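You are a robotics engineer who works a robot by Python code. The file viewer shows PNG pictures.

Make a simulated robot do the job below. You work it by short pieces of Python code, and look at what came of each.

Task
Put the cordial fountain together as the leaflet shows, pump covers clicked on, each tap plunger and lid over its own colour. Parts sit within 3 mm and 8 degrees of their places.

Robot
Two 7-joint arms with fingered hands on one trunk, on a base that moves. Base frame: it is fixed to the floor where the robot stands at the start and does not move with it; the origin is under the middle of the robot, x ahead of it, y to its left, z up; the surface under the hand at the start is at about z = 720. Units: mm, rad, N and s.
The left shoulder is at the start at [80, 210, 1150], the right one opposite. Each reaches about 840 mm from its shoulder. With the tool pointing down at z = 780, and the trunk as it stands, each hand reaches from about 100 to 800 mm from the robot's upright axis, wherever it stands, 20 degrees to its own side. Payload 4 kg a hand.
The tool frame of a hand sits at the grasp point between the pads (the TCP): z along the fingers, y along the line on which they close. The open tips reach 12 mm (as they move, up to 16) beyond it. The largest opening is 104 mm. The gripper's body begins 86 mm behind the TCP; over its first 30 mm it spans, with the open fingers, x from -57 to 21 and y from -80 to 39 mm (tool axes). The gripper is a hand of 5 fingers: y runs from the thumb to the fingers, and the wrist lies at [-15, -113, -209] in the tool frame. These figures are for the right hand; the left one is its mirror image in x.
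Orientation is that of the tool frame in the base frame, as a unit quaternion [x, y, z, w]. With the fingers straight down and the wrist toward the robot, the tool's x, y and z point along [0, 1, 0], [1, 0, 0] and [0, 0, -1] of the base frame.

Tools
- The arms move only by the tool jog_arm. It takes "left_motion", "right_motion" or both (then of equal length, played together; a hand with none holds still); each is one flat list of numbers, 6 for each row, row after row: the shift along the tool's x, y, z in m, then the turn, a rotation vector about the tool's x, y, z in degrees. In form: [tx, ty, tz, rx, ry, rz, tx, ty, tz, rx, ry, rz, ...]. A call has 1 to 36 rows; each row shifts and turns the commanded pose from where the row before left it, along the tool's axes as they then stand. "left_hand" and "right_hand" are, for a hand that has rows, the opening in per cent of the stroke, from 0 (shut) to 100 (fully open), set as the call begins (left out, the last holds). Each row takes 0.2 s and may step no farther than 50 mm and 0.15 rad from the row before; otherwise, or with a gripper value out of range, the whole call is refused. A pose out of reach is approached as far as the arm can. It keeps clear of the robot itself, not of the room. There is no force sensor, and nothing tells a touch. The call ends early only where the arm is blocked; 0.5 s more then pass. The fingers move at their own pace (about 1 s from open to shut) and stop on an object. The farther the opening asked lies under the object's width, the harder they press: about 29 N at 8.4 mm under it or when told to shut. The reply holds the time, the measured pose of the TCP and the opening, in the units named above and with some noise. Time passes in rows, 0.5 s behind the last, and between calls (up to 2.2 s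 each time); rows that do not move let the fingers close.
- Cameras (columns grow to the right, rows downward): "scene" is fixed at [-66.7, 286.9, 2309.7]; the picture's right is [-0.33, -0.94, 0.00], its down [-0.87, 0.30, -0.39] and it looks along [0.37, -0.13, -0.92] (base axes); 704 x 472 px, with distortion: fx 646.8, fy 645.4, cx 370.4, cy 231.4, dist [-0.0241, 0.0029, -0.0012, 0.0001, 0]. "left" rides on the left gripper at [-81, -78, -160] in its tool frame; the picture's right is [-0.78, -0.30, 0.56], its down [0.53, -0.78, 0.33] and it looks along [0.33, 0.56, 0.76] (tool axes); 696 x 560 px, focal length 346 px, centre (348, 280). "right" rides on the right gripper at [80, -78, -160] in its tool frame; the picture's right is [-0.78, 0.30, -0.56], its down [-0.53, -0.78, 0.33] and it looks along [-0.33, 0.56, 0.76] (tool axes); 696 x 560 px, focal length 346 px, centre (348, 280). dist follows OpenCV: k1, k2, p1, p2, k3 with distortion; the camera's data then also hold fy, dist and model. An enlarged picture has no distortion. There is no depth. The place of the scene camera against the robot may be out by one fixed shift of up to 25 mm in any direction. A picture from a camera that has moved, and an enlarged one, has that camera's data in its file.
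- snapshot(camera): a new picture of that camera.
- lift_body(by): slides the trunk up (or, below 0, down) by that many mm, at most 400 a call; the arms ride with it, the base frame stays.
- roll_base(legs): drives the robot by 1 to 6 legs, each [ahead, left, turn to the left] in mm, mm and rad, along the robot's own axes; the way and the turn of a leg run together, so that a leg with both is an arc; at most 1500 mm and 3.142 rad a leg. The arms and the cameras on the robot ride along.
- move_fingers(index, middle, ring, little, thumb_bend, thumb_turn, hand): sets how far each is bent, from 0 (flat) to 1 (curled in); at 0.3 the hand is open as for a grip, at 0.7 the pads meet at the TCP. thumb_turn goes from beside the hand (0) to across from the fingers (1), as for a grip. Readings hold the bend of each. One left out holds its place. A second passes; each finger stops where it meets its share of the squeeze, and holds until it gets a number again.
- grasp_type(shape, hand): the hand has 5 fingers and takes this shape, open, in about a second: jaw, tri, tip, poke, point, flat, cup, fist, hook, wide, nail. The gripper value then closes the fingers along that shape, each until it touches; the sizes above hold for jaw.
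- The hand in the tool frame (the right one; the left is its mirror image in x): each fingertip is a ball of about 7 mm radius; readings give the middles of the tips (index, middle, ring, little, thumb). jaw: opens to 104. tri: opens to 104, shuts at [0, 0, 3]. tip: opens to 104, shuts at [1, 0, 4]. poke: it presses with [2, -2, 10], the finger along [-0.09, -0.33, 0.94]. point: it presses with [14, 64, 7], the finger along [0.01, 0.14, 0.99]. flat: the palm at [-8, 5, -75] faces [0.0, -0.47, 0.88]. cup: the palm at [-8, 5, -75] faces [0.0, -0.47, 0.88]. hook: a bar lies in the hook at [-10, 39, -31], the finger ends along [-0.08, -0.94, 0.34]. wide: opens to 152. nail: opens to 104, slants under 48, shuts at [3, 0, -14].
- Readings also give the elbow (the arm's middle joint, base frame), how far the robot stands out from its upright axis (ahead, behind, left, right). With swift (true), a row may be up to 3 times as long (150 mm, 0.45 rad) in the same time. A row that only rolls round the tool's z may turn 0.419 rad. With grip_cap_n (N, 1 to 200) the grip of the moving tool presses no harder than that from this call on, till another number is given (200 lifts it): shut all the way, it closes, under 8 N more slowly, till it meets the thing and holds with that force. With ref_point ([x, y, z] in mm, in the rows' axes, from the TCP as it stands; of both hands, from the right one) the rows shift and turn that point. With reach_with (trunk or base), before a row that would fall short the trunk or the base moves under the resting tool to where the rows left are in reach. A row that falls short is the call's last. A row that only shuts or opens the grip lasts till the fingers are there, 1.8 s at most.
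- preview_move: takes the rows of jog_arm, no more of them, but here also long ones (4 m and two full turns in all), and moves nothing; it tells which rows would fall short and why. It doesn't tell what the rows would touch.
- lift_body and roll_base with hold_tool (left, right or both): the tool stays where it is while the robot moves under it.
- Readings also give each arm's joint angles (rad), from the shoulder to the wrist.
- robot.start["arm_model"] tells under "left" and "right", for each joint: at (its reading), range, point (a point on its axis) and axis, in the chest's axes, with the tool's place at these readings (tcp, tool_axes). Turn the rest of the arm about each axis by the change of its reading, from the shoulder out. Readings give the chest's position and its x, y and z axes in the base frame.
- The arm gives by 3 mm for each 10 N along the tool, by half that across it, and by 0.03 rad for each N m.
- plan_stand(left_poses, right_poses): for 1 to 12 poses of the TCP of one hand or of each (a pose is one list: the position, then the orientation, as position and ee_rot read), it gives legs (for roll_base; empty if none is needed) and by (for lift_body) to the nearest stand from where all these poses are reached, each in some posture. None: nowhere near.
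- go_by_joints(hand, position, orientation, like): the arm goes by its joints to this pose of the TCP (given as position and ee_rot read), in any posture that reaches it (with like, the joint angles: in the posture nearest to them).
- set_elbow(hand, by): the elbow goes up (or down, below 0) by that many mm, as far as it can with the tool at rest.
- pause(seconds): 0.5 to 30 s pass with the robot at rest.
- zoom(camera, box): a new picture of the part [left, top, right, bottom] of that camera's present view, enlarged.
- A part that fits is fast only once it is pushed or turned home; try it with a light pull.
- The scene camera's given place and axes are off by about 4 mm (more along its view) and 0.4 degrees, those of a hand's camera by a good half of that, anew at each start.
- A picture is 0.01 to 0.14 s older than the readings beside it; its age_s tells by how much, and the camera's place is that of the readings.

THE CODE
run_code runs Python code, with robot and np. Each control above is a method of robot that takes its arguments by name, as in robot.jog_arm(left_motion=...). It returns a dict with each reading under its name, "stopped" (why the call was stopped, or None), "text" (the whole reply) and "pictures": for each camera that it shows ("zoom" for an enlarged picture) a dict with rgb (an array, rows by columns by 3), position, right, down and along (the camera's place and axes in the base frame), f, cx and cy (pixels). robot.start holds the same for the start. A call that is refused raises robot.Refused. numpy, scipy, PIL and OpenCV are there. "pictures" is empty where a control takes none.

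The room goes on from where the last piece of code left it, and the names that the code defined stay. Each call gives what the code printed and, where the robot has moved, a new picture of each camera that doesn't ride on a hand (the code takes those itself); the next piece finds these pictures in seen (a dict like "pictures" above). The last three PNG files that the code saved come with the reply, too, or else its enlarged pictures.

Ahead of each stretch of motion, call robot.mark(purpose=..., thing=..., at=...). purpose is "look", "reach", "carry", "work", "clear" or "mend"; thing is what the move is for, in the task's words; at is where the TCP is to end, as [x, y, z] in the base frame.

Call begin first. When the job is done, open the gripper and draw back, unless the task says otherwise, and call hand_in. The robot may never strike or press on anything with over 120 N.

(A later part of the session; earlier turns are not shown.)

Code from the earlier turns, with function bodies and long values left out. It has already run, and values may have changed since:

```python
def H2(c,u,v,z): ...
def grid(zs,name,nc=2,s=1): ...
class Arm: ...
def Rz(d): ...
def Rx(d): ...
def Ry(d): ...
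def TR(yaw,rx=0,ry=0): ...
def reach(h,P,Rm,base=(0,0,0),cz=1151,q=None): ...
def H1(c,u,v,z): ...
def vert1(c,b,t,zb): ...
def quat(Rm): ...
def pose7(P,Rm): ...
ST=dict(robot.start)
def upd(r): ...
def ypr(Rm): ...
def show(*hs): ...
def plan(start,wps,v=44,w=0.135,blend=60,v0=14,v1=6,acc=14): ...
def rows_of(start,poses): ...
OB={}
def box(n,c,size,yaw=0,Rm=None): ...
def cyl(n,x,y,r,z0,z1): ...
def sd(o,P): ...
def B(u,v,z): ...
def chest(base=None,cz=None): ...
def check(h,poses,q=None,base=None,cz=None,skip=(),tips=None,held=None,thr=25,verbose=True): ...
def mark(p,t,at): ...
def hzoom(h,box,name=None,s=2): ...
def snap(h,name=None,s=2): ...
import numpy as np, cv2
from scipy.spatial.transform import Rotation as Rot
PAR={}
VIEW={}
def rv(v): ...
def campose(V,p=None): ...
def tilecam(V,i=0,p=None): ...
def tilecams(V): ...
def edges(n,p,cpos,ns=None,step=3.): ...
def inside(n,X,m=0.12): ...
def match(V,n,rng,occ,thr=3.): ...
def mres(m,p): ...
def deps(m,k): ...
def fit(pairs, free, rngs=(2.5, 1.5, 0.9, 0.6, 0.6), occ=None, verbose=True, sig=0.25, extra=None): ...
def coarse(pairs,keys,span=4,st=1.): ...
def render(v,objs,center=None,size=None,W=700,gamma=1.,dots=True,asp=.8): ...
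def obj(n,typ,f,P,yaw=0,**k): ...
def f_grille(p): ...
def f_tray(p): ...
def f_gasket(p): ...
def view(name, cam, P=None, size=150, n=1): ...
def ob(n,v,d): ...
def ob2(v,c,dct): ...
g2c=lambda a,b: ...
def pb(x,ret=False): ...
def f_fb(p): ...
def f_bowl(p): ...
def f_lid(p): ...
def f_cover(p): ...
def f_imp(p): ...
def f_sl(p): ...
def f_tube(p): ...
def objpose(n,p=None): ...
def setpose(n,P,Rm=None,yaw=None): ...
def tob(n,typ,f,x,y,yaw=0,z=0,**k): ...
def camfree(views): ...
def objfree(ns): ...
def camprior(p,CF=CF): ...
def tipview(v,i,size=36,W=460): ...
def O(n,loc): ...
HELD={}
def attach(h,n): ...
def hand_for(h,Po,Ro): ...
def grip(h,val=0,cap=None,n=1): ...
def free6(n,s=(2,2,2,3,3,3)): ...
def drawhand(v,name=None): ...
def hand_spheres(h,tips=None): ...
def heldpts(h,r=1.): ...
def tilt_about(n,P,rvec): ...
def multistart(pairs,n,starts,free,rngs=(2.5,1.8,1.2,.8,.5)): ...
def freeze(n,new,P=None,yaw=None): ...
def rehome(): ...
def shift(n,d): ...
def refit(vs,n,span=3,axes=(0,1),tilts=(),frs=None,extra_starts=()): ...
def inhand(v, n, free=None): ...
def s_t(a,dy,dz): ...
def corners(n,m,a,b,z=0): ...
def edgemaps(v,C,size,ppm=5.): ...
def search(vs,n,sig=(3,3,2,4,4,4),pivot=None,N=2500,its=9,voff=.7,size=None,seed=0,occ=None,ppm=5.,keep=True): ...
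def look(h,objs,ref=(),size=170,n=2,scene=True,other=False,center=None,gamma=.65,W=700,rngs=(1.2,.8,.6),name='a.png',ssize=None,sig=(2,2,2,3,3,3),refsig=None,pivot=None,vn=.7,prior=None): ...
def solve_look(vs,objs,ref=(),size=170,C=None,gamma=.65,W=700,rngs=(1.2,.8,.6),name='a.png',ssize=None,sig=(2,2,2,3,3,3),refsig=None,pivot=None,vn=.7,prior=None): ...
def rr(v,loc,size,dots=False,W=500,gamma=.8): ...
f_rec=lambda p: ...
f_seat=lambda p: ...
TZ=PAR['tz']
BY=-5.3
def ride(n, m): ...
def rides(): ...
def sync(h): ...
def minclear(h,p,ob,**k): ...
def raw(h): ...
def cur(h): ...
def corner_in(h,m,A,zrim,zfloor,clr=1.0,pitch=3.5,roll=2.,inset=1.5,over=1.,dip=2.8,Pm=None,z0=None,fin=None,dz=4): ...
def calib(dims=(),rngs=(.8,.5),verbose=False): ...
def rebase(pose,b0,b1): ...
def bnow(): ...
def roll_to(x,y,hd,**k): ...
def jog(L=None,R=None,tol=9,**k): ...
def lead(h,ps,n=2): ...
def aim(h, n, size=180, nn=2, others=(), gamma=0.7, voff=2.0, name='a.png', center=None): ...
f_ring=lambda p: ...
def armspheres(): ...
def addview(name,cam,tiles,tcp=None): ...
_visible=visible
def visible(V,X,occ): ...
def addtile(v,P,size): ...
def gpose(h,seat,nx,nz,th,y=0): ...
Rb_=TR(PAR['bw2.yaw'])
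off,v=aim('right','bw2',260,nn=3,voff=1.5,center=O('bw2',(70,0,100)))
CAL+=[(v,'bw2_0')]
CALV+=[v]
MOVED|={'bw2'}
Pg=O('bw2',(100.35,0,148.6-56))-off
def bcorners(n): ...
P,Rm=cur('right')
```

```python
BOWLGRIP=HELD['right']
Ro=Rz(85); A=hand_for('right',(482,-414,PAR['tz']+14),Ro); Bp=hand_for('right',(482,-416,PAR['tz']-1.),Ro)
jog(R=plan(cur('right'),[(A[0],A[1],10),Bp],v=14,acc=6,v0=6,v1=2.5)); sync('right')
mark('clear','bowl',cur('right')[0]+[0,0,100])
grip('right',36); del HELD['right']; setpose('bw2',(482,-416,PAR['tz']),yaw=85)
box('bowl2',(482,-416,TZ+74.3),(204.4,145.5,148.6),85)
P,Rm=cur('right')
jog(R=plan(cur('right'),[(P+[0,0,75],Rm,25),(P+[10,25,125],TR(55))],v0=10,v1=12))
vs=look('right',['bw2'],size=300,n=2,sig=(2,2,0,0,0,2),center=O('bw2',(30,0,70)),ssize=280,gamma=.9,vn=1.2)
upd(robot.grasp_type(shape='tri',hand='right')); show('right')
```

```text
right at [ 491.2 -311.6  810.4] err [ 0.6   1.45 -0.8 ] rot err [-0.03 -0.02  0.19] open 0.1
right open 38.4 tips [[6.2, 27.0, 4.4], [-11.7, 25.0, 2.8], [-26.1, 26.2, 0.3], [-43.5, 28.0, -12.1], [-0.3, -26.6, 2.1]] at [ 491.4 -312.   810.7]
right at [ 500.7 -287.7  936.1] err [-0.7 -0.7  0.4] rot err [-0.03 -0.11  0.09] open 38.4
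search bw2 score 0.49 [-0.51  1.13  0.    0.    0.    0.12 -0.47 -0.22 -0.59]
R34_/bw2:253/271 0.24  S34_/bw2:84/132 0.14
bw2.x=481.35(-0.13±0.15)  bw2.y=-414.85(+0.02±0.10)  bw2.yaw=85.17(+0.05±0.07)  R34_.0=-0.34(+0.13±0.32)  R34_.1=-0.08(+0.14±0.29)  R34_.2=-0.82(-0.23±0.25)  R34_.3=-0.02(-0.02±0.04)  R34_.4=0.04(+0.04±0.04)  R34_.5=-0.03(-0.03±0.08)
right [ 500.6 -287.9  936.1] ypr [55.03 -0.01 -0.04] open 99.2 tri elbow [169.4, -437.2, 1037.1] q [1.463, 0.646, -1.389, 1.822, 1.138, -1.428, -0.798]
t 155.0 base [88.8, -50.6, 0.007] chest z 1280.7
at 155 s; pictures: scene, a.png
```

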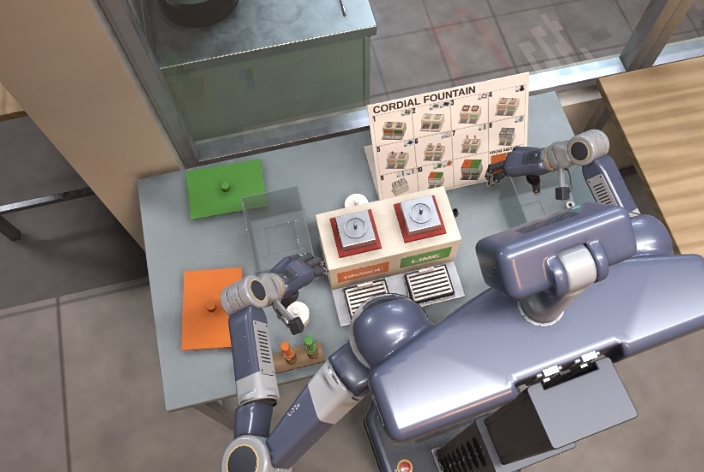

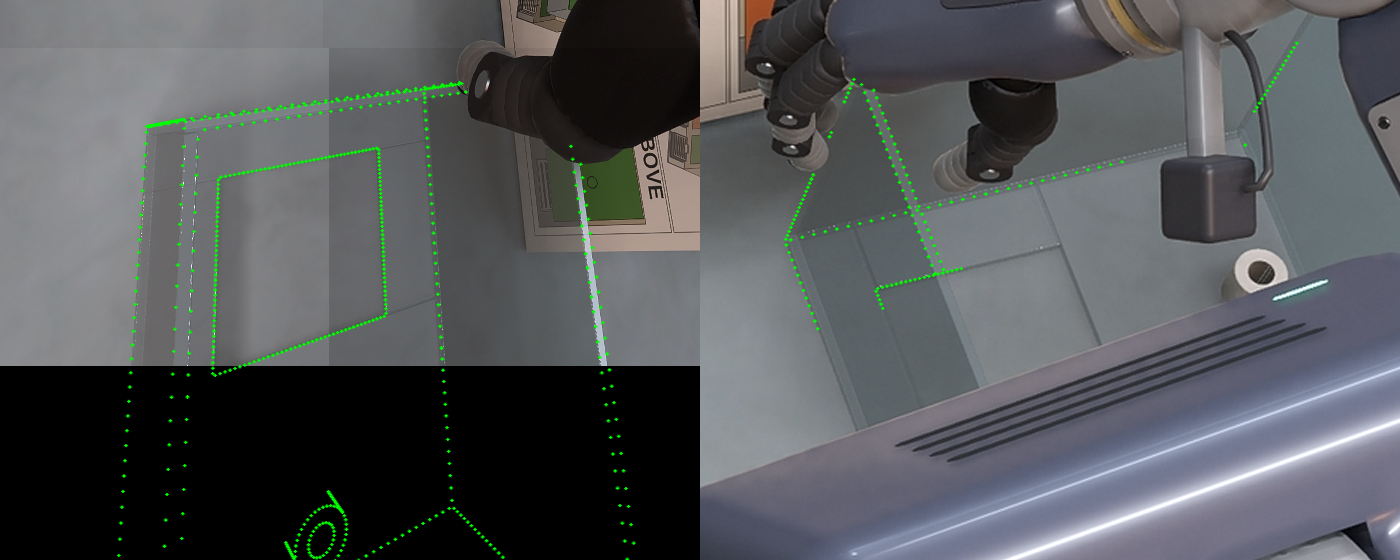

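```python
box('bowl2',O('bw2',(0,0,74.3)),(204.4,145.5,148.6),PAR['bw2.yaw'])
for n,k in(('L','seL'),('R','seR')):
    p=objpose(k)[0]; box('seat'+n,(p[0],p[1],TZ+177),(79.3,79.3,35),BY); cyl('pin'+n,p[0],p[1],4,TZ+190,TZ+219); box('gasket'+n,(p[0],p[1],TZ+163),(104,104,8),BY)
Rs=TR(-5,0,12); G=np.array([0,0,3.7]); Pg=O('sl2',(0,0,15))-Rs@G
tipsT=[[9,22,4],[-9,22,4],[-25,-7,-55],[-36,-8,-61],[0,-23,3]]
p=plan(cur('right'),[(Pg+[0,-18,150],Rs,50),(Pg+[0,-3,32],Rs)],v0=10,v1=6); q=check('right',p,tips=tipsT,thr=30); check('right',plan(p[-1],[(Pg,Rs)]),q=q,tips=tipsT,thr=30)
mark('reach','sleeve',Pg)
jog(R=p,rh=30); show('right'); MOVED|={'sl2'}
off,v=aim('right','sl2',70,nn=1,voff=1.5,gamma=.6); print(off)
```

```text
right 14 rows; ik err 0.1 q_end [ 1.47 -0.1  -1.42  1.49  0.09 -0.82  0.03] elbow [ 145. -229.  981.] near {'hand/sl2': (19.7, 13, 30)}
right 3 rows; ik err 0.1 q_end [ 1.54 -0.06 -1.52  1.37  0.11 -0.71  0.07] elbow [ 147. -240.  980.] near {'hand/table': (6.0, 2, 30), 'hand/seatR': (24.3, 2, 3), 'hand/sl2': (3.9, 1, 23), 'hand/base': (12.6, 2, 3), 'hand/gasketR': (20.9, 2, 3)}
right at [ 563.2 -195.8  769. ] err [ 0.14 -0.69 -0.66] rot err [0.11 0.09 0.2 ] open 31.2
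right [ 563.2 -195.8  769. ] ypr [-4.93  0.04 12.04] open 31.2 tri elbow [146.0, -234.9, 983.2] q [1.419, -0.086, -1.368, 1.482, 0.106, -0.812, 0.035]
t 158.9 base [88.8, -50.6, 0.007] chest z 1280.7
search sl2 score 0.72 [ 0.58  1.21 -0.52  0.    0.    0.  ]
R35_/sl2:129/131 0.12
R35_.0=-0.58(-0.00±0.43)  R35_.1=-1.14(+0.07±0.39)  R35_.2=0.80(+0.28±0.75)  R35_.3=0.01(+0.01±0.09)  R35_.4=0.01(+0.01±0.09)  R35_.5=0.00(+0.00±0.10)
[-0.58 -1.14  0.8 ]
at 159 s; pictures: scene, a.png
```

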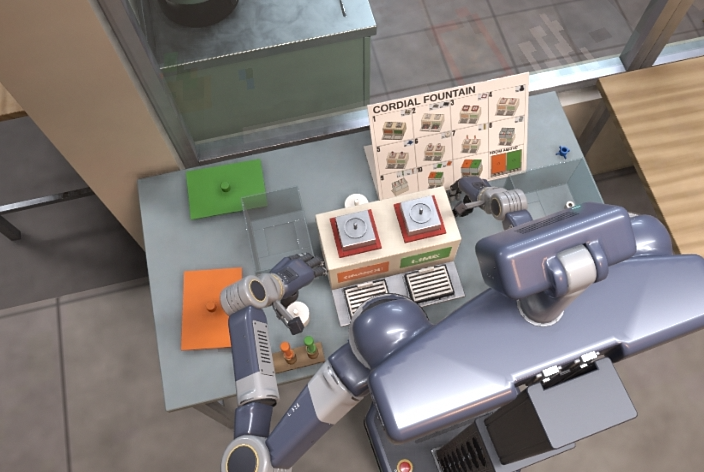

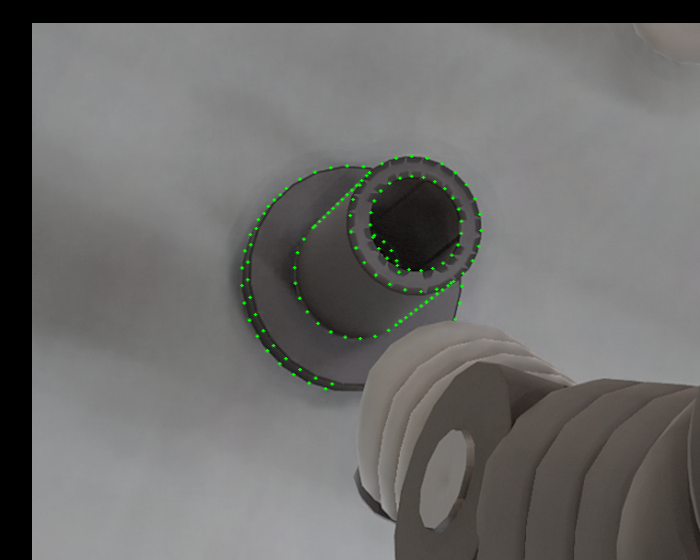

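```python
CAL+=[(v,'sl2_0')]; CALV+=[v]; VIEW[v]['occ']=['sl2_0']
fit([(v,'sl2_0'),('S0','sl1_0'),('R1','sl2_0')],{**{'SL.'+k:.3 for k in('ro','ri','h','fr','fh')},f'{v}.0':.5,f'{v}.1':.5,f'{v}.2':.3},rngs=(.5,.4,.3))
off=np.array([PAR[f'{v}.{i}'] for i in range(3)])
Pg=O('sl2',(0,0,15))-Rs@G-off
jog(R=plan(cur('right'),[(Pg+[0,0,20],Rs,6),(Pg,Rs)],v=12,v0=8,v1=3))
grip('right',0,cap=8)
vs=look('right',['sl2'],size=70,n=1,sig=(2,2,1,4,4,0),scene=False,gamma=.55,pivot=O('sl2',(0,0,12)))
attach('right','sl2'); print(HELD['right'][1])
```

```text
R35_/sl2_0:126/131 0.08  S0/sl1_0:129/143 0.13  R1/sl2_0:82/132 0.10
SL.ro=6.36(+0.05±0.05)  SL.ri=4.43(+0.02±0.07)  SL.h=21.63(-0.11±0.16)  SL.fr=10.94(-0.06±0.06)  SL.fh=2.49(+0.15±0.19)  R35_.0=-0.56(+0.02±0.13)  R35_.1=-1.16(-0.02±0.09)  R35_.2=0.80(+0.01±0.29)
right at [ 562.3 -191.7  737.1] err [-1.33 -0.75  0.24] rot err [0.04 0.03 0.07] open 31.2
right open 3.4 tips [[9.2, 5.6, 3.4], [-9.3, 8.7, 4.6], [-23.8, -7.2, -56.0], [-35.5, -8.4, -61.9], [-0.6, -13.0, 3.9]] at [ 562.5 -191.8  737.5]
search sl2 score 0.71 [-1.94 -0.97 -0.52  1.6   0.05  0.  ]
R36_/sl2:56/56 0.11
sl2.x=561.53(+0.34±0.48)  sl2.y=-192.07(-0.09±0.24)  sl2.z=-0.55(-0.04±0.91)  sl2.rx=0.47(-1.13±0.64)  sl2.ry=-0.89(-0.94±1.00)
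[-4.31 -0.94 18.52]
at 162 s; pictures: scene, a.png
```

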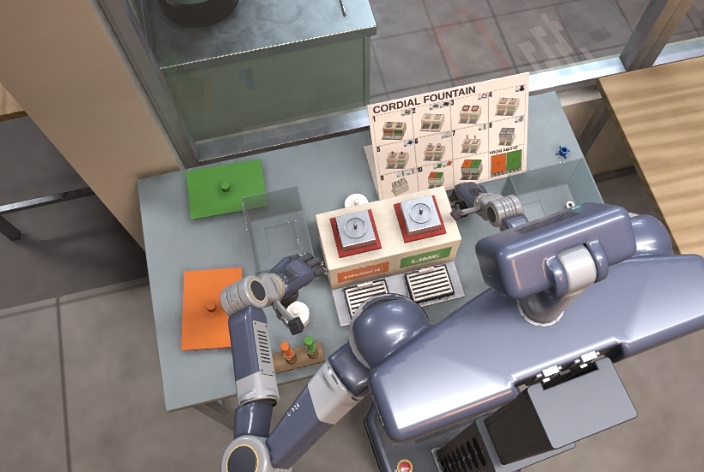

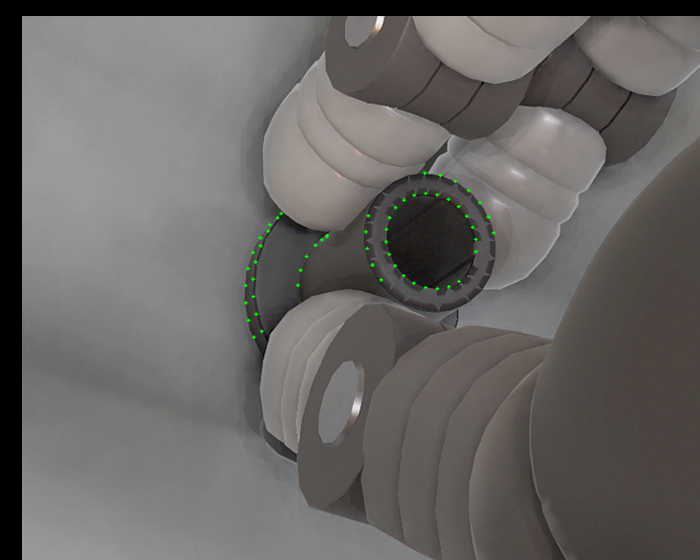

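```python
PAR['sl2.rx']=PAR['sl2.ry']=0.; attach('right','sl2')
def upright(h,P,yaw):
    # hand pose that holds the round part upright at P, the tool turned to about this yaw
    n,t,r=HELD[h]; z=r[:,2]; Rm=TR(yaw); a=Rm@z; ax=np.cross(a,[0,0,1.]); s=np.linalg.norm(ax)
    Rm=rv(ax/(s+1e-12)*np.degrees(np.arctan2(s,a[2])))@Rm; return np.array(P)-Rm@t,Rm
Ph,Rh=upright('right',O('rgR',(0,0,23.6+5)),45); P,Rm=cur('right')
p=plan(cur('right'),[(P+[0,-10,120],Rm,50),((540,-175,1000),Rz(20)@Rm,50),(Ph+[0,0,30],Rh,25),(Ph,Rh)],v0=8,v1=4); check('right',p,held=heldpts('right'),thr=25)
mark('carry','sleeve',Ph-[0,0,28])
jog(R=p); sync('right'); show('right')
vs=look('right',['sl2'],['rgR'],size=90,n=1,sig=(1.5,1.5,1.5,3,3,0),scene=True,other=True,gamma=.6,center=O('rgR',(0,0,22)),ssize=90,vn=1.5,W=520,pivot=O('sl2',(0,0,12)))
print(objpose('sl2')[0]-O('rgR',(0,0,23.6)))
```

```text
right 14 rows; ik err 0.1 q_end [ 0.68  0.66 -1.26  1.81  0.84 -1.29  0.1 ] elbow [ 296. -385. 1038.] near {'hand/table': (13.1, 0, 30), 'hand/base': (20.4, 0, 3), 'hand/sl2': (-6.1, 0, 30), 'held/table': (7.0, 0, 124), 'held/sl2': (-11.0, 0, 74), 'held/pinR': (5.9, 13, 77), 'hand/pinR': (11.4, 13, 30)}
right at [517.5 -56.  959.9] err [ 1.6   1.71 -0.75] rot err [-0.47  0.32  0.02] open 2.4
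right [517.5 -56.  959.9] ypr [45.01  0.23 12.  ] open 2.4 tri elbow [294.7, -378.5, 1035.6] q [0.658, 0.644, -1.244, 1.801, 0.824, -1.304, 0.093]
t 164.7 base [88.8, -50.6, 0.007] chest z 1280.4
search rgR score 0.75 [ 0.    0.    0.    0.    0.    0.   -1.15  0.37  0.16  1.39  0.39 -1.32]
search sl2 score 0.52 [ 2.28  1.73 -0.04  4.11  9.77  0.    0.35 -0.08 -0.52  0.16 -0.32  0.38]
R37_/sl2:24/24 0.11  R37_/rgR:92/92 0.07  S37_/sl2:49/50 0.24  S37_/rgR:96/109 0.11  L37_/sl2:76/76 0.18  L37_/rgR:133/154 0.17
sl2.x=517.16(-0.13±0.13)  sl2.y=-54.16(+0.23±0.18)  sl2.z=221.90(-0.12±0.15)  sl2.rx=4.46(+0.52±0.55)  sl2.ry=10.26(+0.37±0.50)  R37_.0=-1.12(-0.32±0.45)  R37_.1=0.28(-0.01±0.45)  R37_.2=0.06(+0.42±0.55)  R37_.3=0.01(+0.01±0.11)  R37_.4=0.00(+0.00±0.11)  R37_.5=-0.00(-0.00±0.12)  L37_.0=1.21(-0.34±0.85)  L37_.1=0.64(+0.57±0.93)  L37_.2=-0.95(-0.02±0.86)  L37_.3=0.01(+0.01±0.10)  L37_.4=-0.01(-0.01±0.10)  L37_.5=-0.00(-0.00±0.10)
[1.68 4.47 4.3 ]
at 165 s; pictures: scene, a.png
```

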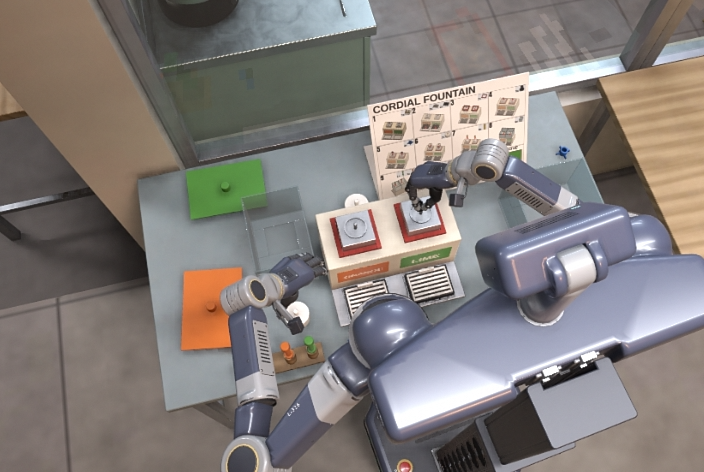

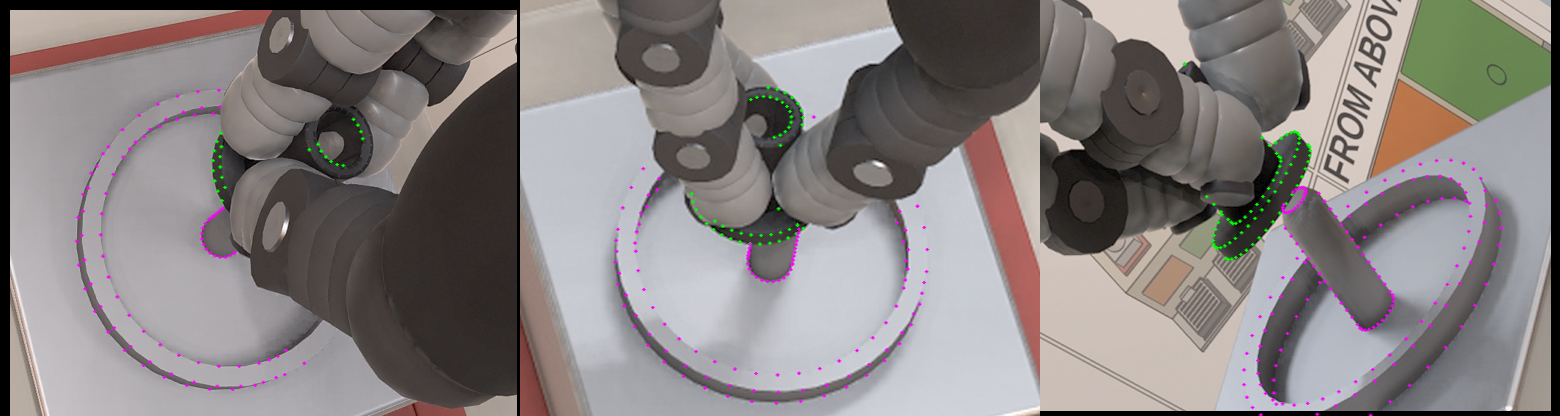

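```python
_visible0=_visible
def _visible(V,X,occ):
    global hand_spheres
    hs=hand_spheres
    hand_spheres=lambda h,t=None:(lambda S:np.c_[S[:,:3],np.where(S[:,3]<9.2,S[:,3]-2.2,S[:,3]-1)])(hs(h,t))
    try: return _visible0(V,X,occ)
    finally: hand_spheres=hs
fit([(v,'sl2') for v in vs],free6('sl2',(1,1,1,3,3,.01)),rngs=(1,.7,.5))
attach('right','sl2')
Ph,Rh=upright('right',O('rgR',(0,0,23.6+2.5)),45)
jog(R=plan(cur('right'),[(Ph,Rh)],v=8,w=.07,v0=6,v1=4)); sync('right')
def pinlook(h,n,ref,zc,size=75,sig=(1.2,1.2,1.2,3,3,0),piv=12,**k):
    vs=look(h,[n],[ref],size=size,n=1,sig=sig,scene=k.pop('scene',True),other=k.pop('other',True),gamma=.6,center=O(ref,(0,0,zc)),ssize=size,vn=1.3,W=520,pivot=O(n,(0,0,piv)),rngs=(.9,.6,.45),**k)
    d=objpose(n)[0]-objpose(ref)[0]; print('bottom rel',d,'tilt',round(PAR[n+'.rx'],1),round(PAR[n+'.ry'],1)); return vs
vs=pinlook('right','sl2','rgR',20)
```

```text
R37_/sl2:60/68 0.14  S37_/sl2:72/84 0.22  L37_/sl2:93/98 0.18
sl2.x=517.18(+0.02±0.11)  sl2.y=-54.23(-0.07±0.16)  sl2.z=221.86(-0.04±0.10)  sl2.rx=4.37(-0.10±0.48)  sl2.ry=10.21(-0.04±0.38)  sl2.yaw=49.96(-0.00±0.01)
right at [511.7 -57.5 958.1] err [-0.71  1.43  0.13] rot err [ 0.1  -0.1  -0.07] open 2.4
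search rgR score 0.67 [ 0.    0.    0.    0.    0.    0.   -1.34 -0.91 -0.    1.02  0.91 -1.07]
search sl2 score 0.44 [ 0.62 -0.81  0.37 -0.23  0.24  0.    0.26 -0.37  0.05  0.33  0.12  0.34]
R38_/sl2:48/55 0.20  R38_/rgR:94/101 0.08  S38_/sl2:63/73 0.22  S38_/rgR:93/106 0.14  L38_/sl2:79/94 0.18  L38_/rgR:101/118 0.14
sl2.x=515.05(-0.29±0.15)  sl2.y=-58.03(+0.01±0.21)  sl2.z=220.60(-0.00±0.17)  sl2.rx=0.67(+0.87±0.59)  sl2.ry=0.60(+0.39±0.45)  R38_.0=-1.26(-0.18±0.46)  R38_.1=-1.10(+0.19±0.43)  R38_.2=0.09(+0.04±0.50)  R38_.3=0.03(+0.03±0.11)  R38_.4=0.03(+0.03±0.11)  R38_.5=0.00(+0.00±0.12)  L38_.0=1.23(-0.11±0.83)  L38_.1=0.94(-0.09±0.92)  L38_.2=-0.87(-0.14±0.84)  L38_.3=0.00(+0.00±0.10)  L38_.4=0.02(+0.02±0.10)  L38_.5=-0.01(-0.01±0.10)
bottom rel [-0.42  0.6  26.6 ] tilt 0.7 0.6
at 166 s; pictures: scene, a.png
```

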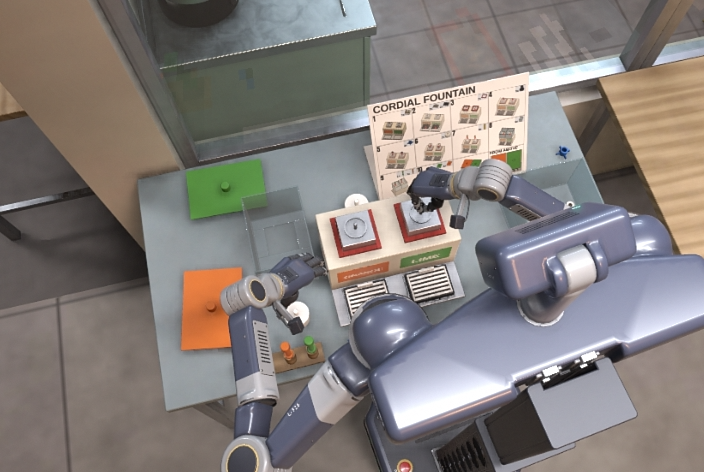

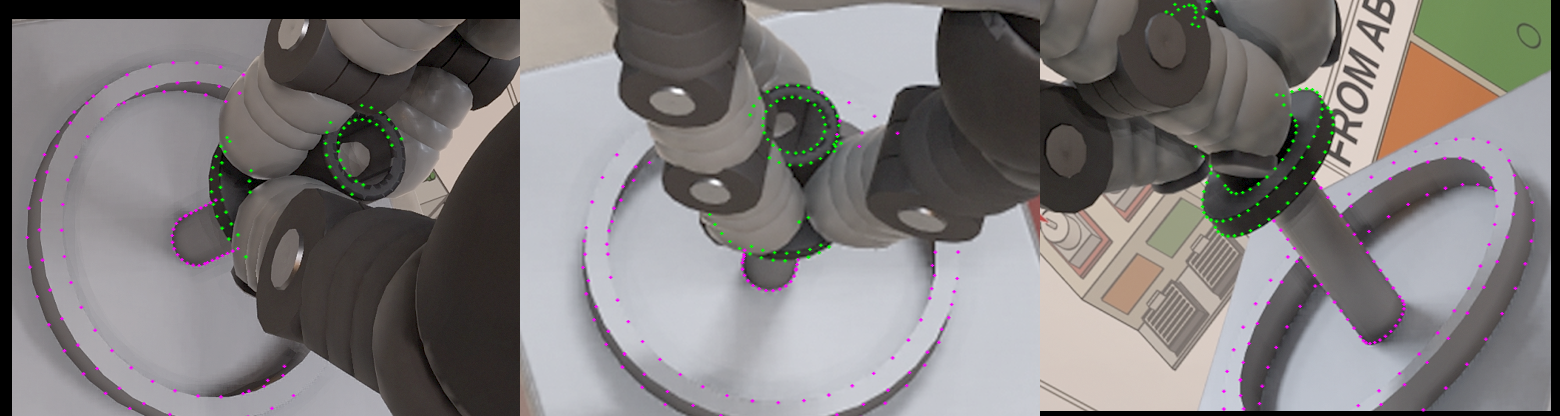

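```python
attach('right','sl2'); P,Rm=cur('right'); d=objpose('sl2')[0]-objpose('rgR')[0]
ps=[(P+[-d[0],-d[1],z-d[2]],Rm) for z in(25.5,24,22.5,20.5,18,15)]
jog(R=ps); sync('right')
vs=pinlook('right','sl2','rgR',15,sig=(1.2,1.2,2.5,4,4,0))
```

```text
right at [513.7 -59.5 947. ] err [ 1.58 -1.4   0.5 ] rot err [0. 0. 0.] open 4.0
search rgR score 0.63 [ 0.    0.    0.    0.    0.    0.   -1.27 -0.49  0.44  1.12  0.73 -1.01]
search sl2 score 0.49 [-1.46  0.41 -0.73  2.14 -1.04  0.    0.03  0.04  0.41  0.16  0.34 -0.04]
R39_/sl2:68/85 0.13  R39_/rgR:79/87 0.09  S39_/sl2:67/79 0.21  S39_/rgR:85/95 0.16  L39_/sl2:88/104 0.15  L39_/rgR:98/111 0.15
sl2.x=515.46(-0.36±0.14)  sl2.y=-59.12(+0.05±0.21)  sl2.z=209.27(+0.49±0.15)  sl2.rx=2.24(-0.59±0.57)  sl2.ry=-0.24(+0.22±0.40)  R39_.0=-1.39(-0.16±0.45)  R39_.1=-0.55(-0.10±0.41)  R39_.2=0.89(+0.04±0.49)  R39_.3=0.01(+0.01±0.11)  R39_.4=0.02(+0.02±0.11)  R39_.5=-0.00(-0.00±0.12)  L39_.0=1.08(-0.21±0.81)  L39_.1=1.08(+0.01±0.88)  L39_.2=-0.92(+0.13±0.83)  L39_.3=-0.01(-0.01±0.10)  L39_.4=-0.00(-0.00±0.10)  L39_.5=-0.01(-0.01±0.10)
bottom rel [-0.02 -0.49 15.27] tilt 2.2 -0.2
at 167 s; pictures: scene, a.png
```

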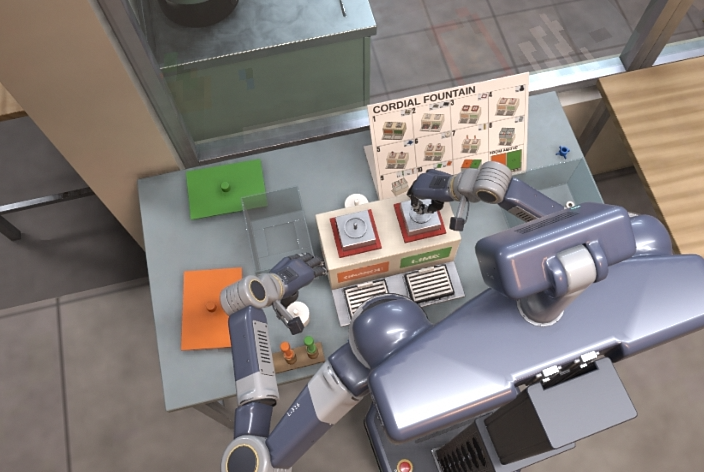

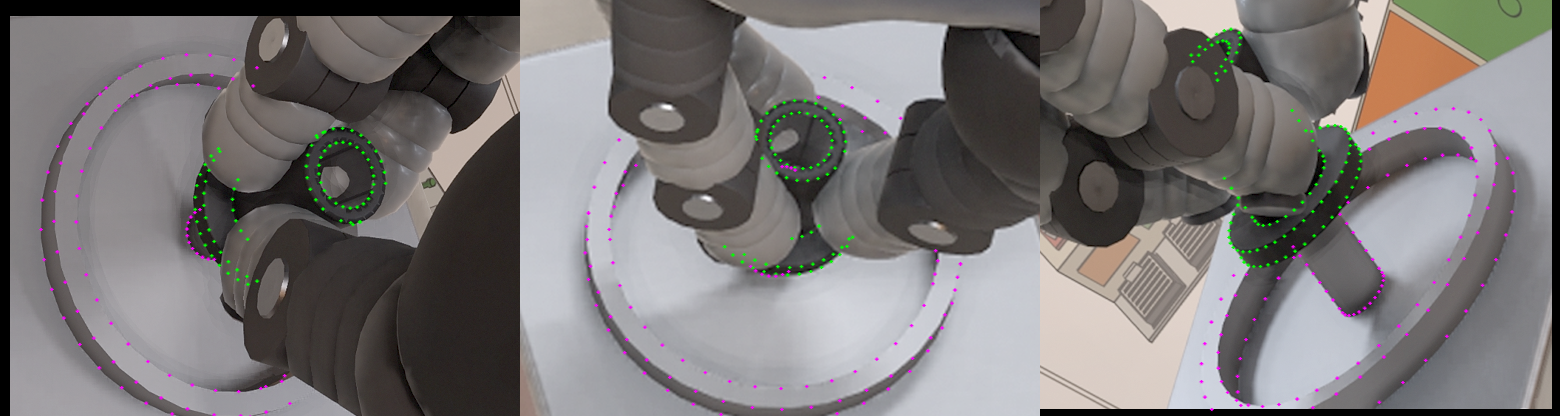

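```python
P,Rm=cur('right'); d=objpose('sl2')[0]-objpose('rgR')[0]
jog(R=[(P+[0,.3,z-d[2]],Rm) for z in(12,8,4.5,2,.4)])
mark('clear','sleeve',P+[0,0,30]); grip('right',27); del HELD['right']; setpose('sl2',objpose('rgR')[0],yaw=0); del OB['sl2']
P,Rm=cur('right'); Rs=TR(60); Pg=O('sl1',(0,0,15))-Rs@G
p=plan(cur('right'),[(P+[0,0,55],Rm,30),((380,-280,960),TR(55),90),((305,-480,900),Rs,70),(Pg+[0,0,32],Rs)],v0=10,v1=6); q=check('right',p,thr=30); check('right',plan(p[-1],[(Pg,Rs)]),q=q,thr=30)
mark('reach','sleeve',Pg)
jog(R=p); show('right'); MOVED|={'sl1'}
off,v=aim('right','sl1',70,nn=1,voff=2,gamma=.6); print(off)
view('Lq','left',O('rgR',(0,0,10)),70,1)
for i in range(3): PAR[f'Lq.{i}']=PAR[f'L39_.{i}']
grid([render('Lq',['sl2','rgR'],size=70,W=600,gamma=.7)],'b.png',nc=1)
```

```text
right at [511.8 -58.8 930.8] err [-1.9   0.4  -1.33] rot err [0. 0. 0.] open 3.8
right open 28.4 tips [[9.1, 20.8, 4.0], [-9.9, 21.6, 3.1], [-25.2, -5.8, -57.6], [-36.5, -8.8, -63.6], [-0.8, -18.8, 1.9]] at [512.2 -58.4 933.1]
right 18 rows; ik err 0.1 q_end [ 1.77  1.35 -2.54  1.25  2.63 -0.81 -2.27] elbow [  99. -547. 1229.] near {'hand/seatR': (19.1, 0, 51), 'hand/pinR': (9.1, 0, 51), 'hand/sl1': (19.9, 17, 23)}
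right 3 rows; ik err 0.1 q_end [ 1.75  1.25 -2.54  1.14  2.62 -0.81 -2.31] elbow [ 106. -542. 1201.] near {'hand/table': (7.9, 2, 23), 'hand/sl1': (1.1, 2, 51)}
right at [ 300.4 -493.   769.1] err [-0.63  0.24 -0.64] rot err [ 0.08 -0.14 -0.02] open 27.8
right [ 300.4 -493.   769.1] ypr [59.99 -0.05 -0.03] open 27.8 tri elbow [81.2, -536.6, 1213.0] q [1.843, 1.288, -2.445, 1.241, 2.456, -0.852, -2.187]
t 174.3 base [88.8, -50.6, 0.007] chest z 1284.0
search sl1 score 0.78 [-1.4  -1.32 -0.34  0.    0.    0.  ]
R40_/sl1:137/140 0.13
R40_.0=1.37(-0.03±0.49)  R40_.1=1.28(-0.03±0.37)  R40_.2=0.46(+0.12±0.68)  R40_.3=-0.00(-0.00±0.09)  R40_.4=0.00(+0.00±0.09)  R40_.5=-0.00(-0.00±0.10)
[1.37 1.28 0.46]
at 174 s; pictures: scene, a.png, b.png
```

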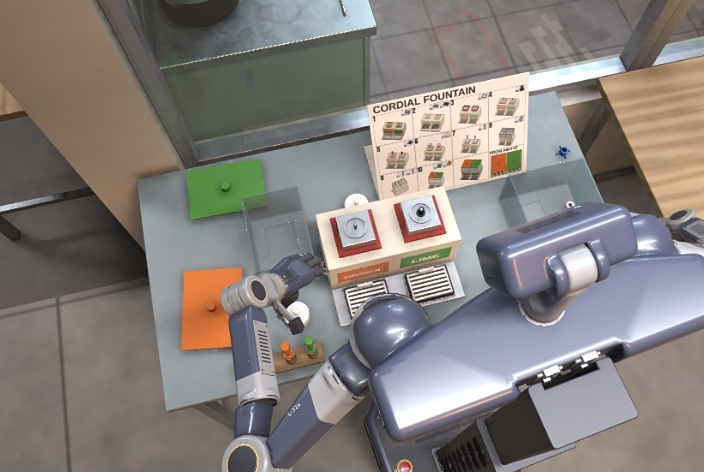

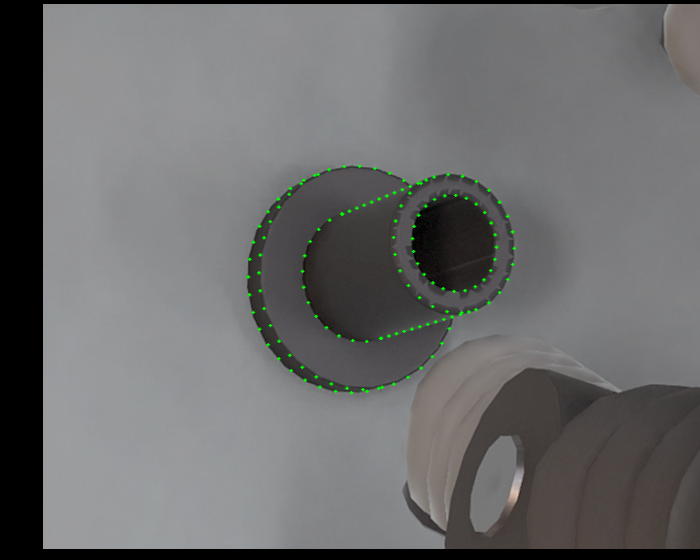

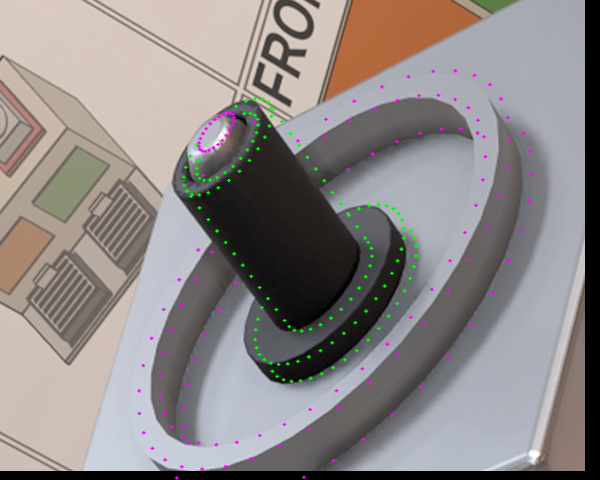

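```python
CAL+=[(v,'sl1_0')]; CALV+=[v]; VIEW[v]['occ']=['sl1_0']
Pg=O('sl1',(0,0,15))-Rs@G-off
jog(R=plan(cur('right'),[(Pg+[0,0,20],Rs,6),(Pg,Rs)],v=12,v0=8,v1=3))
grip('right',0,cap=8)
vs=look('right',['sl1'],size=70,n=1,sig=(2,2,1,3,3,0),scene=False,gamma=.55,pivot=O('sl1',(0,0,12)),name='b.png')
attach('right','sl1'); print(HELD['right'][1]); del OB['sl1']
Ph,Rh=upright('right',O('rgL',(0,0,23.6+5)),55); P,Rm=cur('right')
p=plan(cur('right'),[(P+[0,10,130],Rm,60),((375,-270,960),TR(50),90),((470,20,1000),Rh,60),(Ph+[0,0,28],Rh,20),(Ph,Rh)],v0=10,v1=4); check('right',p,held=heldpts('right'),thr=25)
mark('carry','sleeve',Ph-[0,0,28])
jog(R=p); sync('right'); show('right')
vs=pinlook('right','sl1','rgL',20,sig=(2,2,2,4,4,0),size=85)
```

```text
right at [ 298.6 -496.4  736.9] err [-1.06 -1.88 -0.38] rot err [ 0.03 -0.05 -0.01] open 27.8
right open 4.6 tips [[9.2, 10.3, 3.9], [-9.3, 9.4, 4.0], [-24.7, -7.1, -59.8], [-35.6, -7.8, -65.7], [0.3, -8.5, 3.0]] at [ 298.5 -496.7  737.1]
search sl1 score 0.55 [ 0.78 -1.47 -0.4  -4.04  2.82  0.  ]
R41_/sl1:86/91 0.15
sl1.x=301.50(+0.27±0.49)  sl1.y=-495.38(+0.18±0.27)  sl1.z=-0.41(-0.06±0.85)  sl1.rx=-3.18(+0.86±0.70)  sl1.ry=2.00(-0.82±0.78)
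[-1.92  2.64 18.47]
right 22 rows; ik err 53.5 q_end [-0.16  1.88 -2.55  1.5   2.84  0.08 -0.48] elbow [ 447. -225. 1389.] near {'hand/table': (17.0, 0, 30), 'held/table': (8.3, 0, 127), 'held/pinL': (5.9, 21, 75), 'hand/pinL': (12.5, 21, 30)}
right hand would fall short: row 9 (row 9: the arm would meet the robot's body; short by 20.0 mm and 0.017 rad; another posture of the arm reaches the last pose; with reach_with the robot looks for a place from which the rows are in reach)
right fingertips at the last pose, as now bent (base frame): [[527.0, 114.0, 955.0], [541.0, 103.0, 955.0], [542.0, 77.0, 1017.0], [550.0, 70.0, 1023.0], [524.0, 94.0, 954.0]]
Traceback (most recent call last):
  File "code90", line 11, in <module>
    jog(R=p); sync('right'); show('right')
    ~~~^^^^^
  File "code51", line 9, in jog
    if not t.startswith('every row is in reach'): print(t); raise RuntimeError('preview')
                                                            ^^^^^^^^^^^^^^^^^^^^^^^^^^^^^
RuntimeError: preview
at 177 s; pictures: scene, b.png
```

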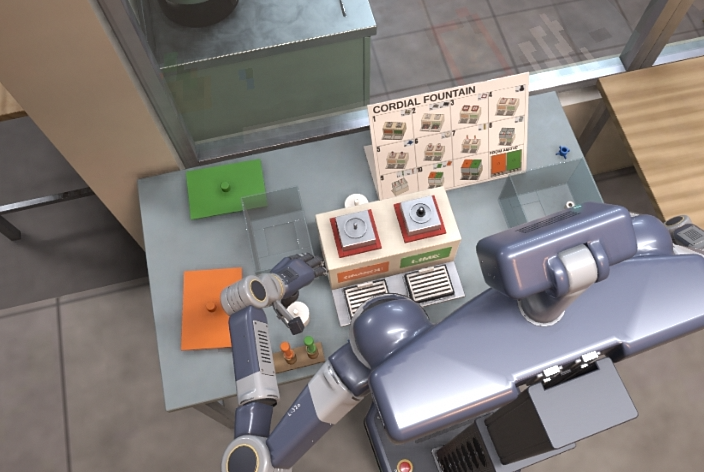

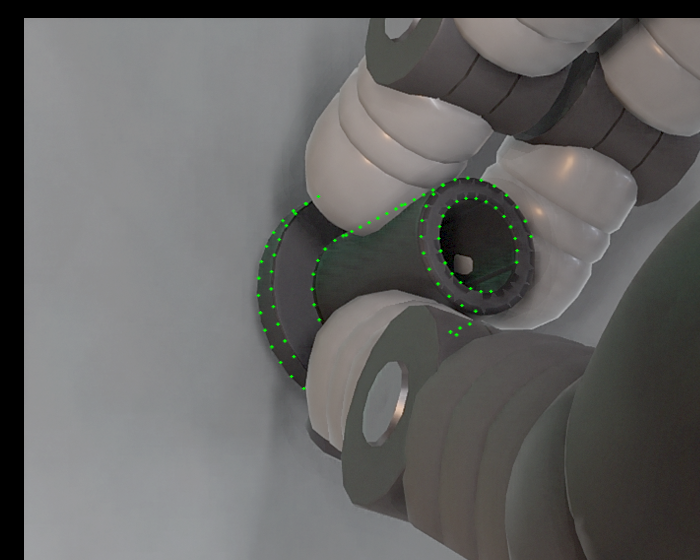

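```python
p=plan(cur('right'),[(P+[10,0,170],Rm,60),((470,-380,950),TR(52),90),((500,-10,1005),Rh,60),(Ph+[0,0,28],Rh,20),(Ph,Rh)],v0=10,v1=4); check('right',p,held=heldpts('right'),thr=25)
jog(R=p); sync('right'); show('right')
vs=pinlook('right','sl1','rgL',20,sig=(2,2,2,4,4,0),size=85)
```

```text
right 24 rows; ik err 57.0 q_end [-0.13  1.87 -2.52  1.49  2.81  0.06 -0.48] elbow [ 449. -232. 1384.] near {'hand/table': (16.8, 0, 30), 'held/table': (8.1, 0, 127), 'held/pinL': (5.9, 23, 75), 'hand/pinL': (12.5, 23, 30)}
right hand would fall short: row 12 (row 12: the arm would meet the robot's body; short by 28.0 mm and 0.0 rad; another posture of the arm reaches the last pose; with reach_with the robot looks for a place from which the rows are in reach)
right fingertips at the last pose, as now bent (base frame): [[527.0, 114.0, 955.0], [542.0, 104.0, 955.0], [543.0, 77.0, 1018.0], [551.0, 70.0, 1024.0], [524.0, 94.0, 955.0]]
Traceback (most recent call last):
  File "code91", line 3, in <module>
    jog(R=p); sync('right'); show('right')
    ~~~^^^^^
  File "code51", line 9, in jog
    if not t.startswith('every row is in reach'): print(t); raise RuntimeError('preview')
                                                            ^^^^^^^^^^^^^^^^^^^^^^^^^^^^^
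RuntimeError: preview
at 177 s; pictures: scene
```

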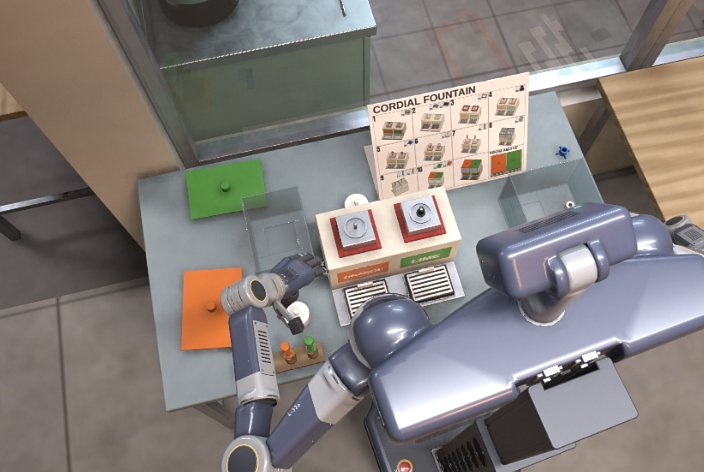

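```python
def pv(h,p):
    t=robot.preview_move(**{h+'_motion':[float(x) for x in rows_of(cur(h),p)[:36].ravel()]})['text']; return t.split('\n')[0][:170]
for nm,w in dict(a=[(P+[10,0,170],Rm,60),((520,-420,930),TR(52),90),((540,-100,990),TR(52),60)],
  b=[(P+[10,0,170],Rm,60),((470,-380,930),TR(10),90),((510,-60,990),TR(30),60)],
  c=[(P+[10,0,60],Rm,40),((330,-270,820),TR(52),90),((400,-10,980),TR(52),60)],
  d=[(P+[10,0,170],Rm,60),((450,-380,920),TR(80),90),((500,-100,985),TR(80),60)]).items():
    p=plan(cur('right'),w+[(Ph+[0,0,28],Rh,20),(Ph,Rh)],v0=10,v1=4); print(nm,pv('right',p)); check('right',p,held=heldpts('right'),thr=15)
```

```text
a right hand would fall short: row 14 (row 14: the arm would meet the robot's body; short by 30.0 mm and 0.0 rad; another posture of the arm reaches the last pose; with rea
right 25 rows; ik err 42.9 q_end [-0.12  1.86 -2.51  1.49  2.84  0.08 -0.53] elbow [ 450. -236. 1382.] near {'held/table': (8.1, 0, 127), 'held/pinL': (5.9, 24, 75), 'hand/pinL': (12.5, 24, 30)}
b right hand would fall short: row 10 (row 10: the arm would meet the robot's body; short by 8.0 mm and 0.035 rad; another posture of the arm reaches the last pose; with re
right 25 rows; ik err 65.6 q_end [-0.16  1.88 -2.55  1.5   2.84  0.08 -0.48] elbow [ 447. -225. 1389.] near {'held/table': (8.2, 0, 127), 'held/pinL': (5.9, 24, 75), 'hand/pinL': (12.5, 24, 30)}
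c every row is in reach
right 22 rows; ik err 3.1 q_end [ 1.79 -0.72 -2.13  1.53 -0.18 -1.34 -0.69] elbow [ 192.  -70. 1049.] near {'held/table': (7.9, 0, 127), 'held/pinL': (5.9, 21, 75), 'hand/pinL': (12.5, 21, 30)}
d right hand would fall short: row 18 (row 18: the arm would meet the robot's body; short by 31.0 mm and 0.07 rad; another posture of the arm reaches the last pose; with re
right 23 rows; ik err 43.6 q_end [-0.12  1.86 -2.5   1.48  2.79  0.05 -0.48] elbow [ 451. -237. 1381.] near {'held/table': (8.4, 0, 127), 'held/pinL': (5.9, 22, 75), 'hand/pinL': (12.5, 22, 30)}
at 177 s; pictures: scene
```

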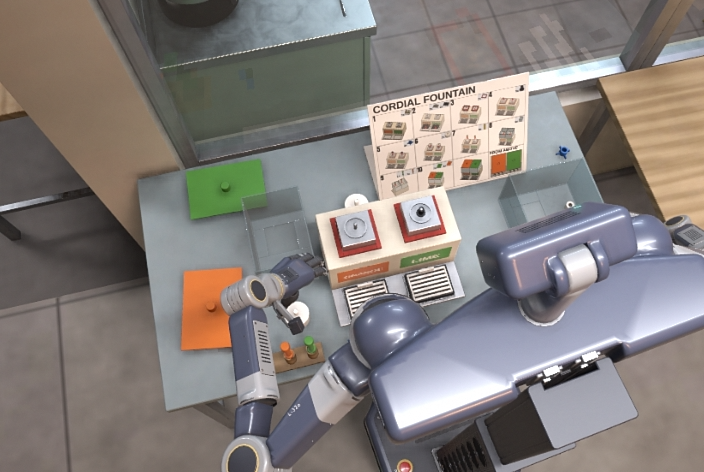

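```python
opts=[]
for z1,x2,z2 in((60,345,850),(70,350,880),(80,355,905),(60,340,830)):
    p=plan(cur('right'),[(P+[10,0,z1],Rm,40),((x2,-270,z2),TR(52),90),((410,-20,990),TR(52),60),(Ph+[0,0,28],Rh,20),(Ph,Rh)],v0=10,v1=4); t=pv('right',p); print(z2,t); q=check('right',p,held=heldpts('right'),thr=20); opts.append((p,t,q))
```

```text
850 every row is in reach
right 21 rows; ik err 0.1 q_end [-0.    0.74 -1.05  1.53  0.52 -1.19  0.2 ] elbow [ 364. -276. 1054.] near {'hand/table': (17.1, 0, 30), 'held/table': (8.4, 0, 127), 'hand/pinL': (12.5, 20, 30), 'held/pinL': (5.9, 20, 75)}
880 every row is in reach
right 22 rows; ik err 0.1 q_end [ 0.04  0.8  -1.15  1.53  0.57 -1.15  0.26] elbow [ 377. -285. 1067.] near {'hand/table': (16.6, 0, 30), 'held/table': (7.9, 0, 127), 'hand/pinL': (12.5, 21, 30), 'held/pinL': (5.9, 21, 75)}
905 every row is in reach
right 22 rows; ik err 0.1 q_end [ 0.08  0.87 -1.25  1.53  0.62 -1.11  0.33] elbow [ 392. -295. 1083.] near {'hand/table': (16.7, 0, 30), 'held/table': (8.0, 0, 127), 'hand/pinL': (12.5, 21, 30), 'held/pinL': (5.9, 21, 75)}
830 every row is in reach
right 22 rows; ik err 0.0 q_end [-0.01  0.74 -1.04  1.53  0.52 -1.19  0.19] elbow [ 362. -274. 1052.] near {'hand/table': (16.6, 0, 30), 'held/table': (7.9, 0, 127), 'hand/pinL': (12.5, 21, 30), 'held/pinL': (5.9, 21, 75)}
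at 177 s; pictures: scene
```

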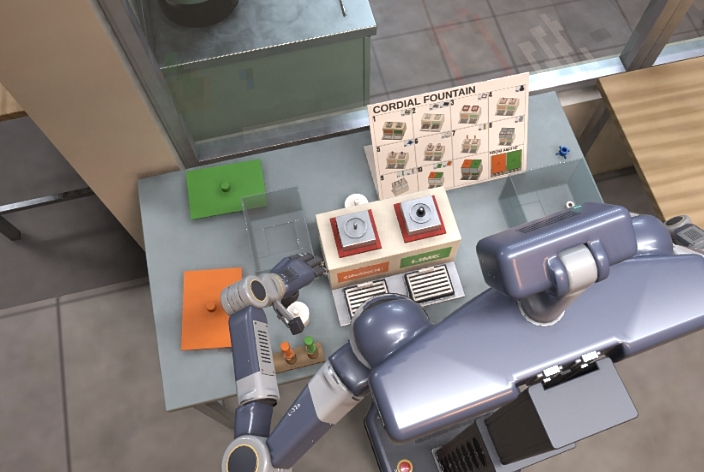

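```python
jog(R=opts[1][0]); sync('right'); show('right')
vs=pinlook('right','sl1','rgL',20,sig=(2,2,2,4,4,0),size=85)
```

```text
right at [528.7 101.1 957.4] err [ 2.43  2.7  -2.49] rot err [-0.3   0.13  0.05] open 3.8
right [528.7 101.1 957.4] ypr [55.02 -3.65 -0.2 ] open 3.8 tri elbow [383.9, -288.4, 1073.0] q [0.059, 0.834, -1.203, 1.531, 0.593, -1.133, 0.293]
t 182.4 base [88.8, -50.6, 0.007] chest z 1282.0
search rgL score 0.70 [ 0.    0.    0.    0.    0.    0.   -1.19 -0.02 -0.48 -0.04  1.53 -0.7 ]
search sl1 score 0.60 [-1.89 -0.23  0.43  0.51  0.08  0.   -0.05  0.35  0.04 -0.22  0.44  0.  ]
R42_/sl1:88/98 0.13  R42_/rgL:108/112 0.08  S42_/sl1:89/100 0.18  S42_/rgL:84/104 0.12  L42_/sl1:112/119 0.14  L42_/rgL:123/148 0.14
sl1.x=530.71(+0.11±0.14)  sl1.y=102.68(-0.28±0.13)  sl1.z=220.54(+0.01±0.18)  sl1.rx=0.56(+0.16±0.40)  sl1.ry=-0.46(-0.59±0.39)  R42_.0=-1.20(+0.03±0.44)  R42_.1=0.05(-0.28±0.41)  R42_.2=-0.40(+0.04±0.44)  R42_.3=-0.03(-0.03±0.10)  R42_.4=-0.00(-0.00±0.11)  R42_.5=-0.00(-0.00±0.12)  L42_.0=0.27(+0.52±0.68)  L42_.1=1.35(-0.62±0.65)  L42_.2=-1.03(-0.33±0.71)  L42_.3=-0.01(-0.01±0.10)  L42_.4=-0.00(-0.00±0.10)  L42_.5=-0.01(-0.01±0.11)
bottom rel [ 0.62  2.26 26.54] tilt 0.6 -0.5
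at 182 s; pictures: scene, a.png
```

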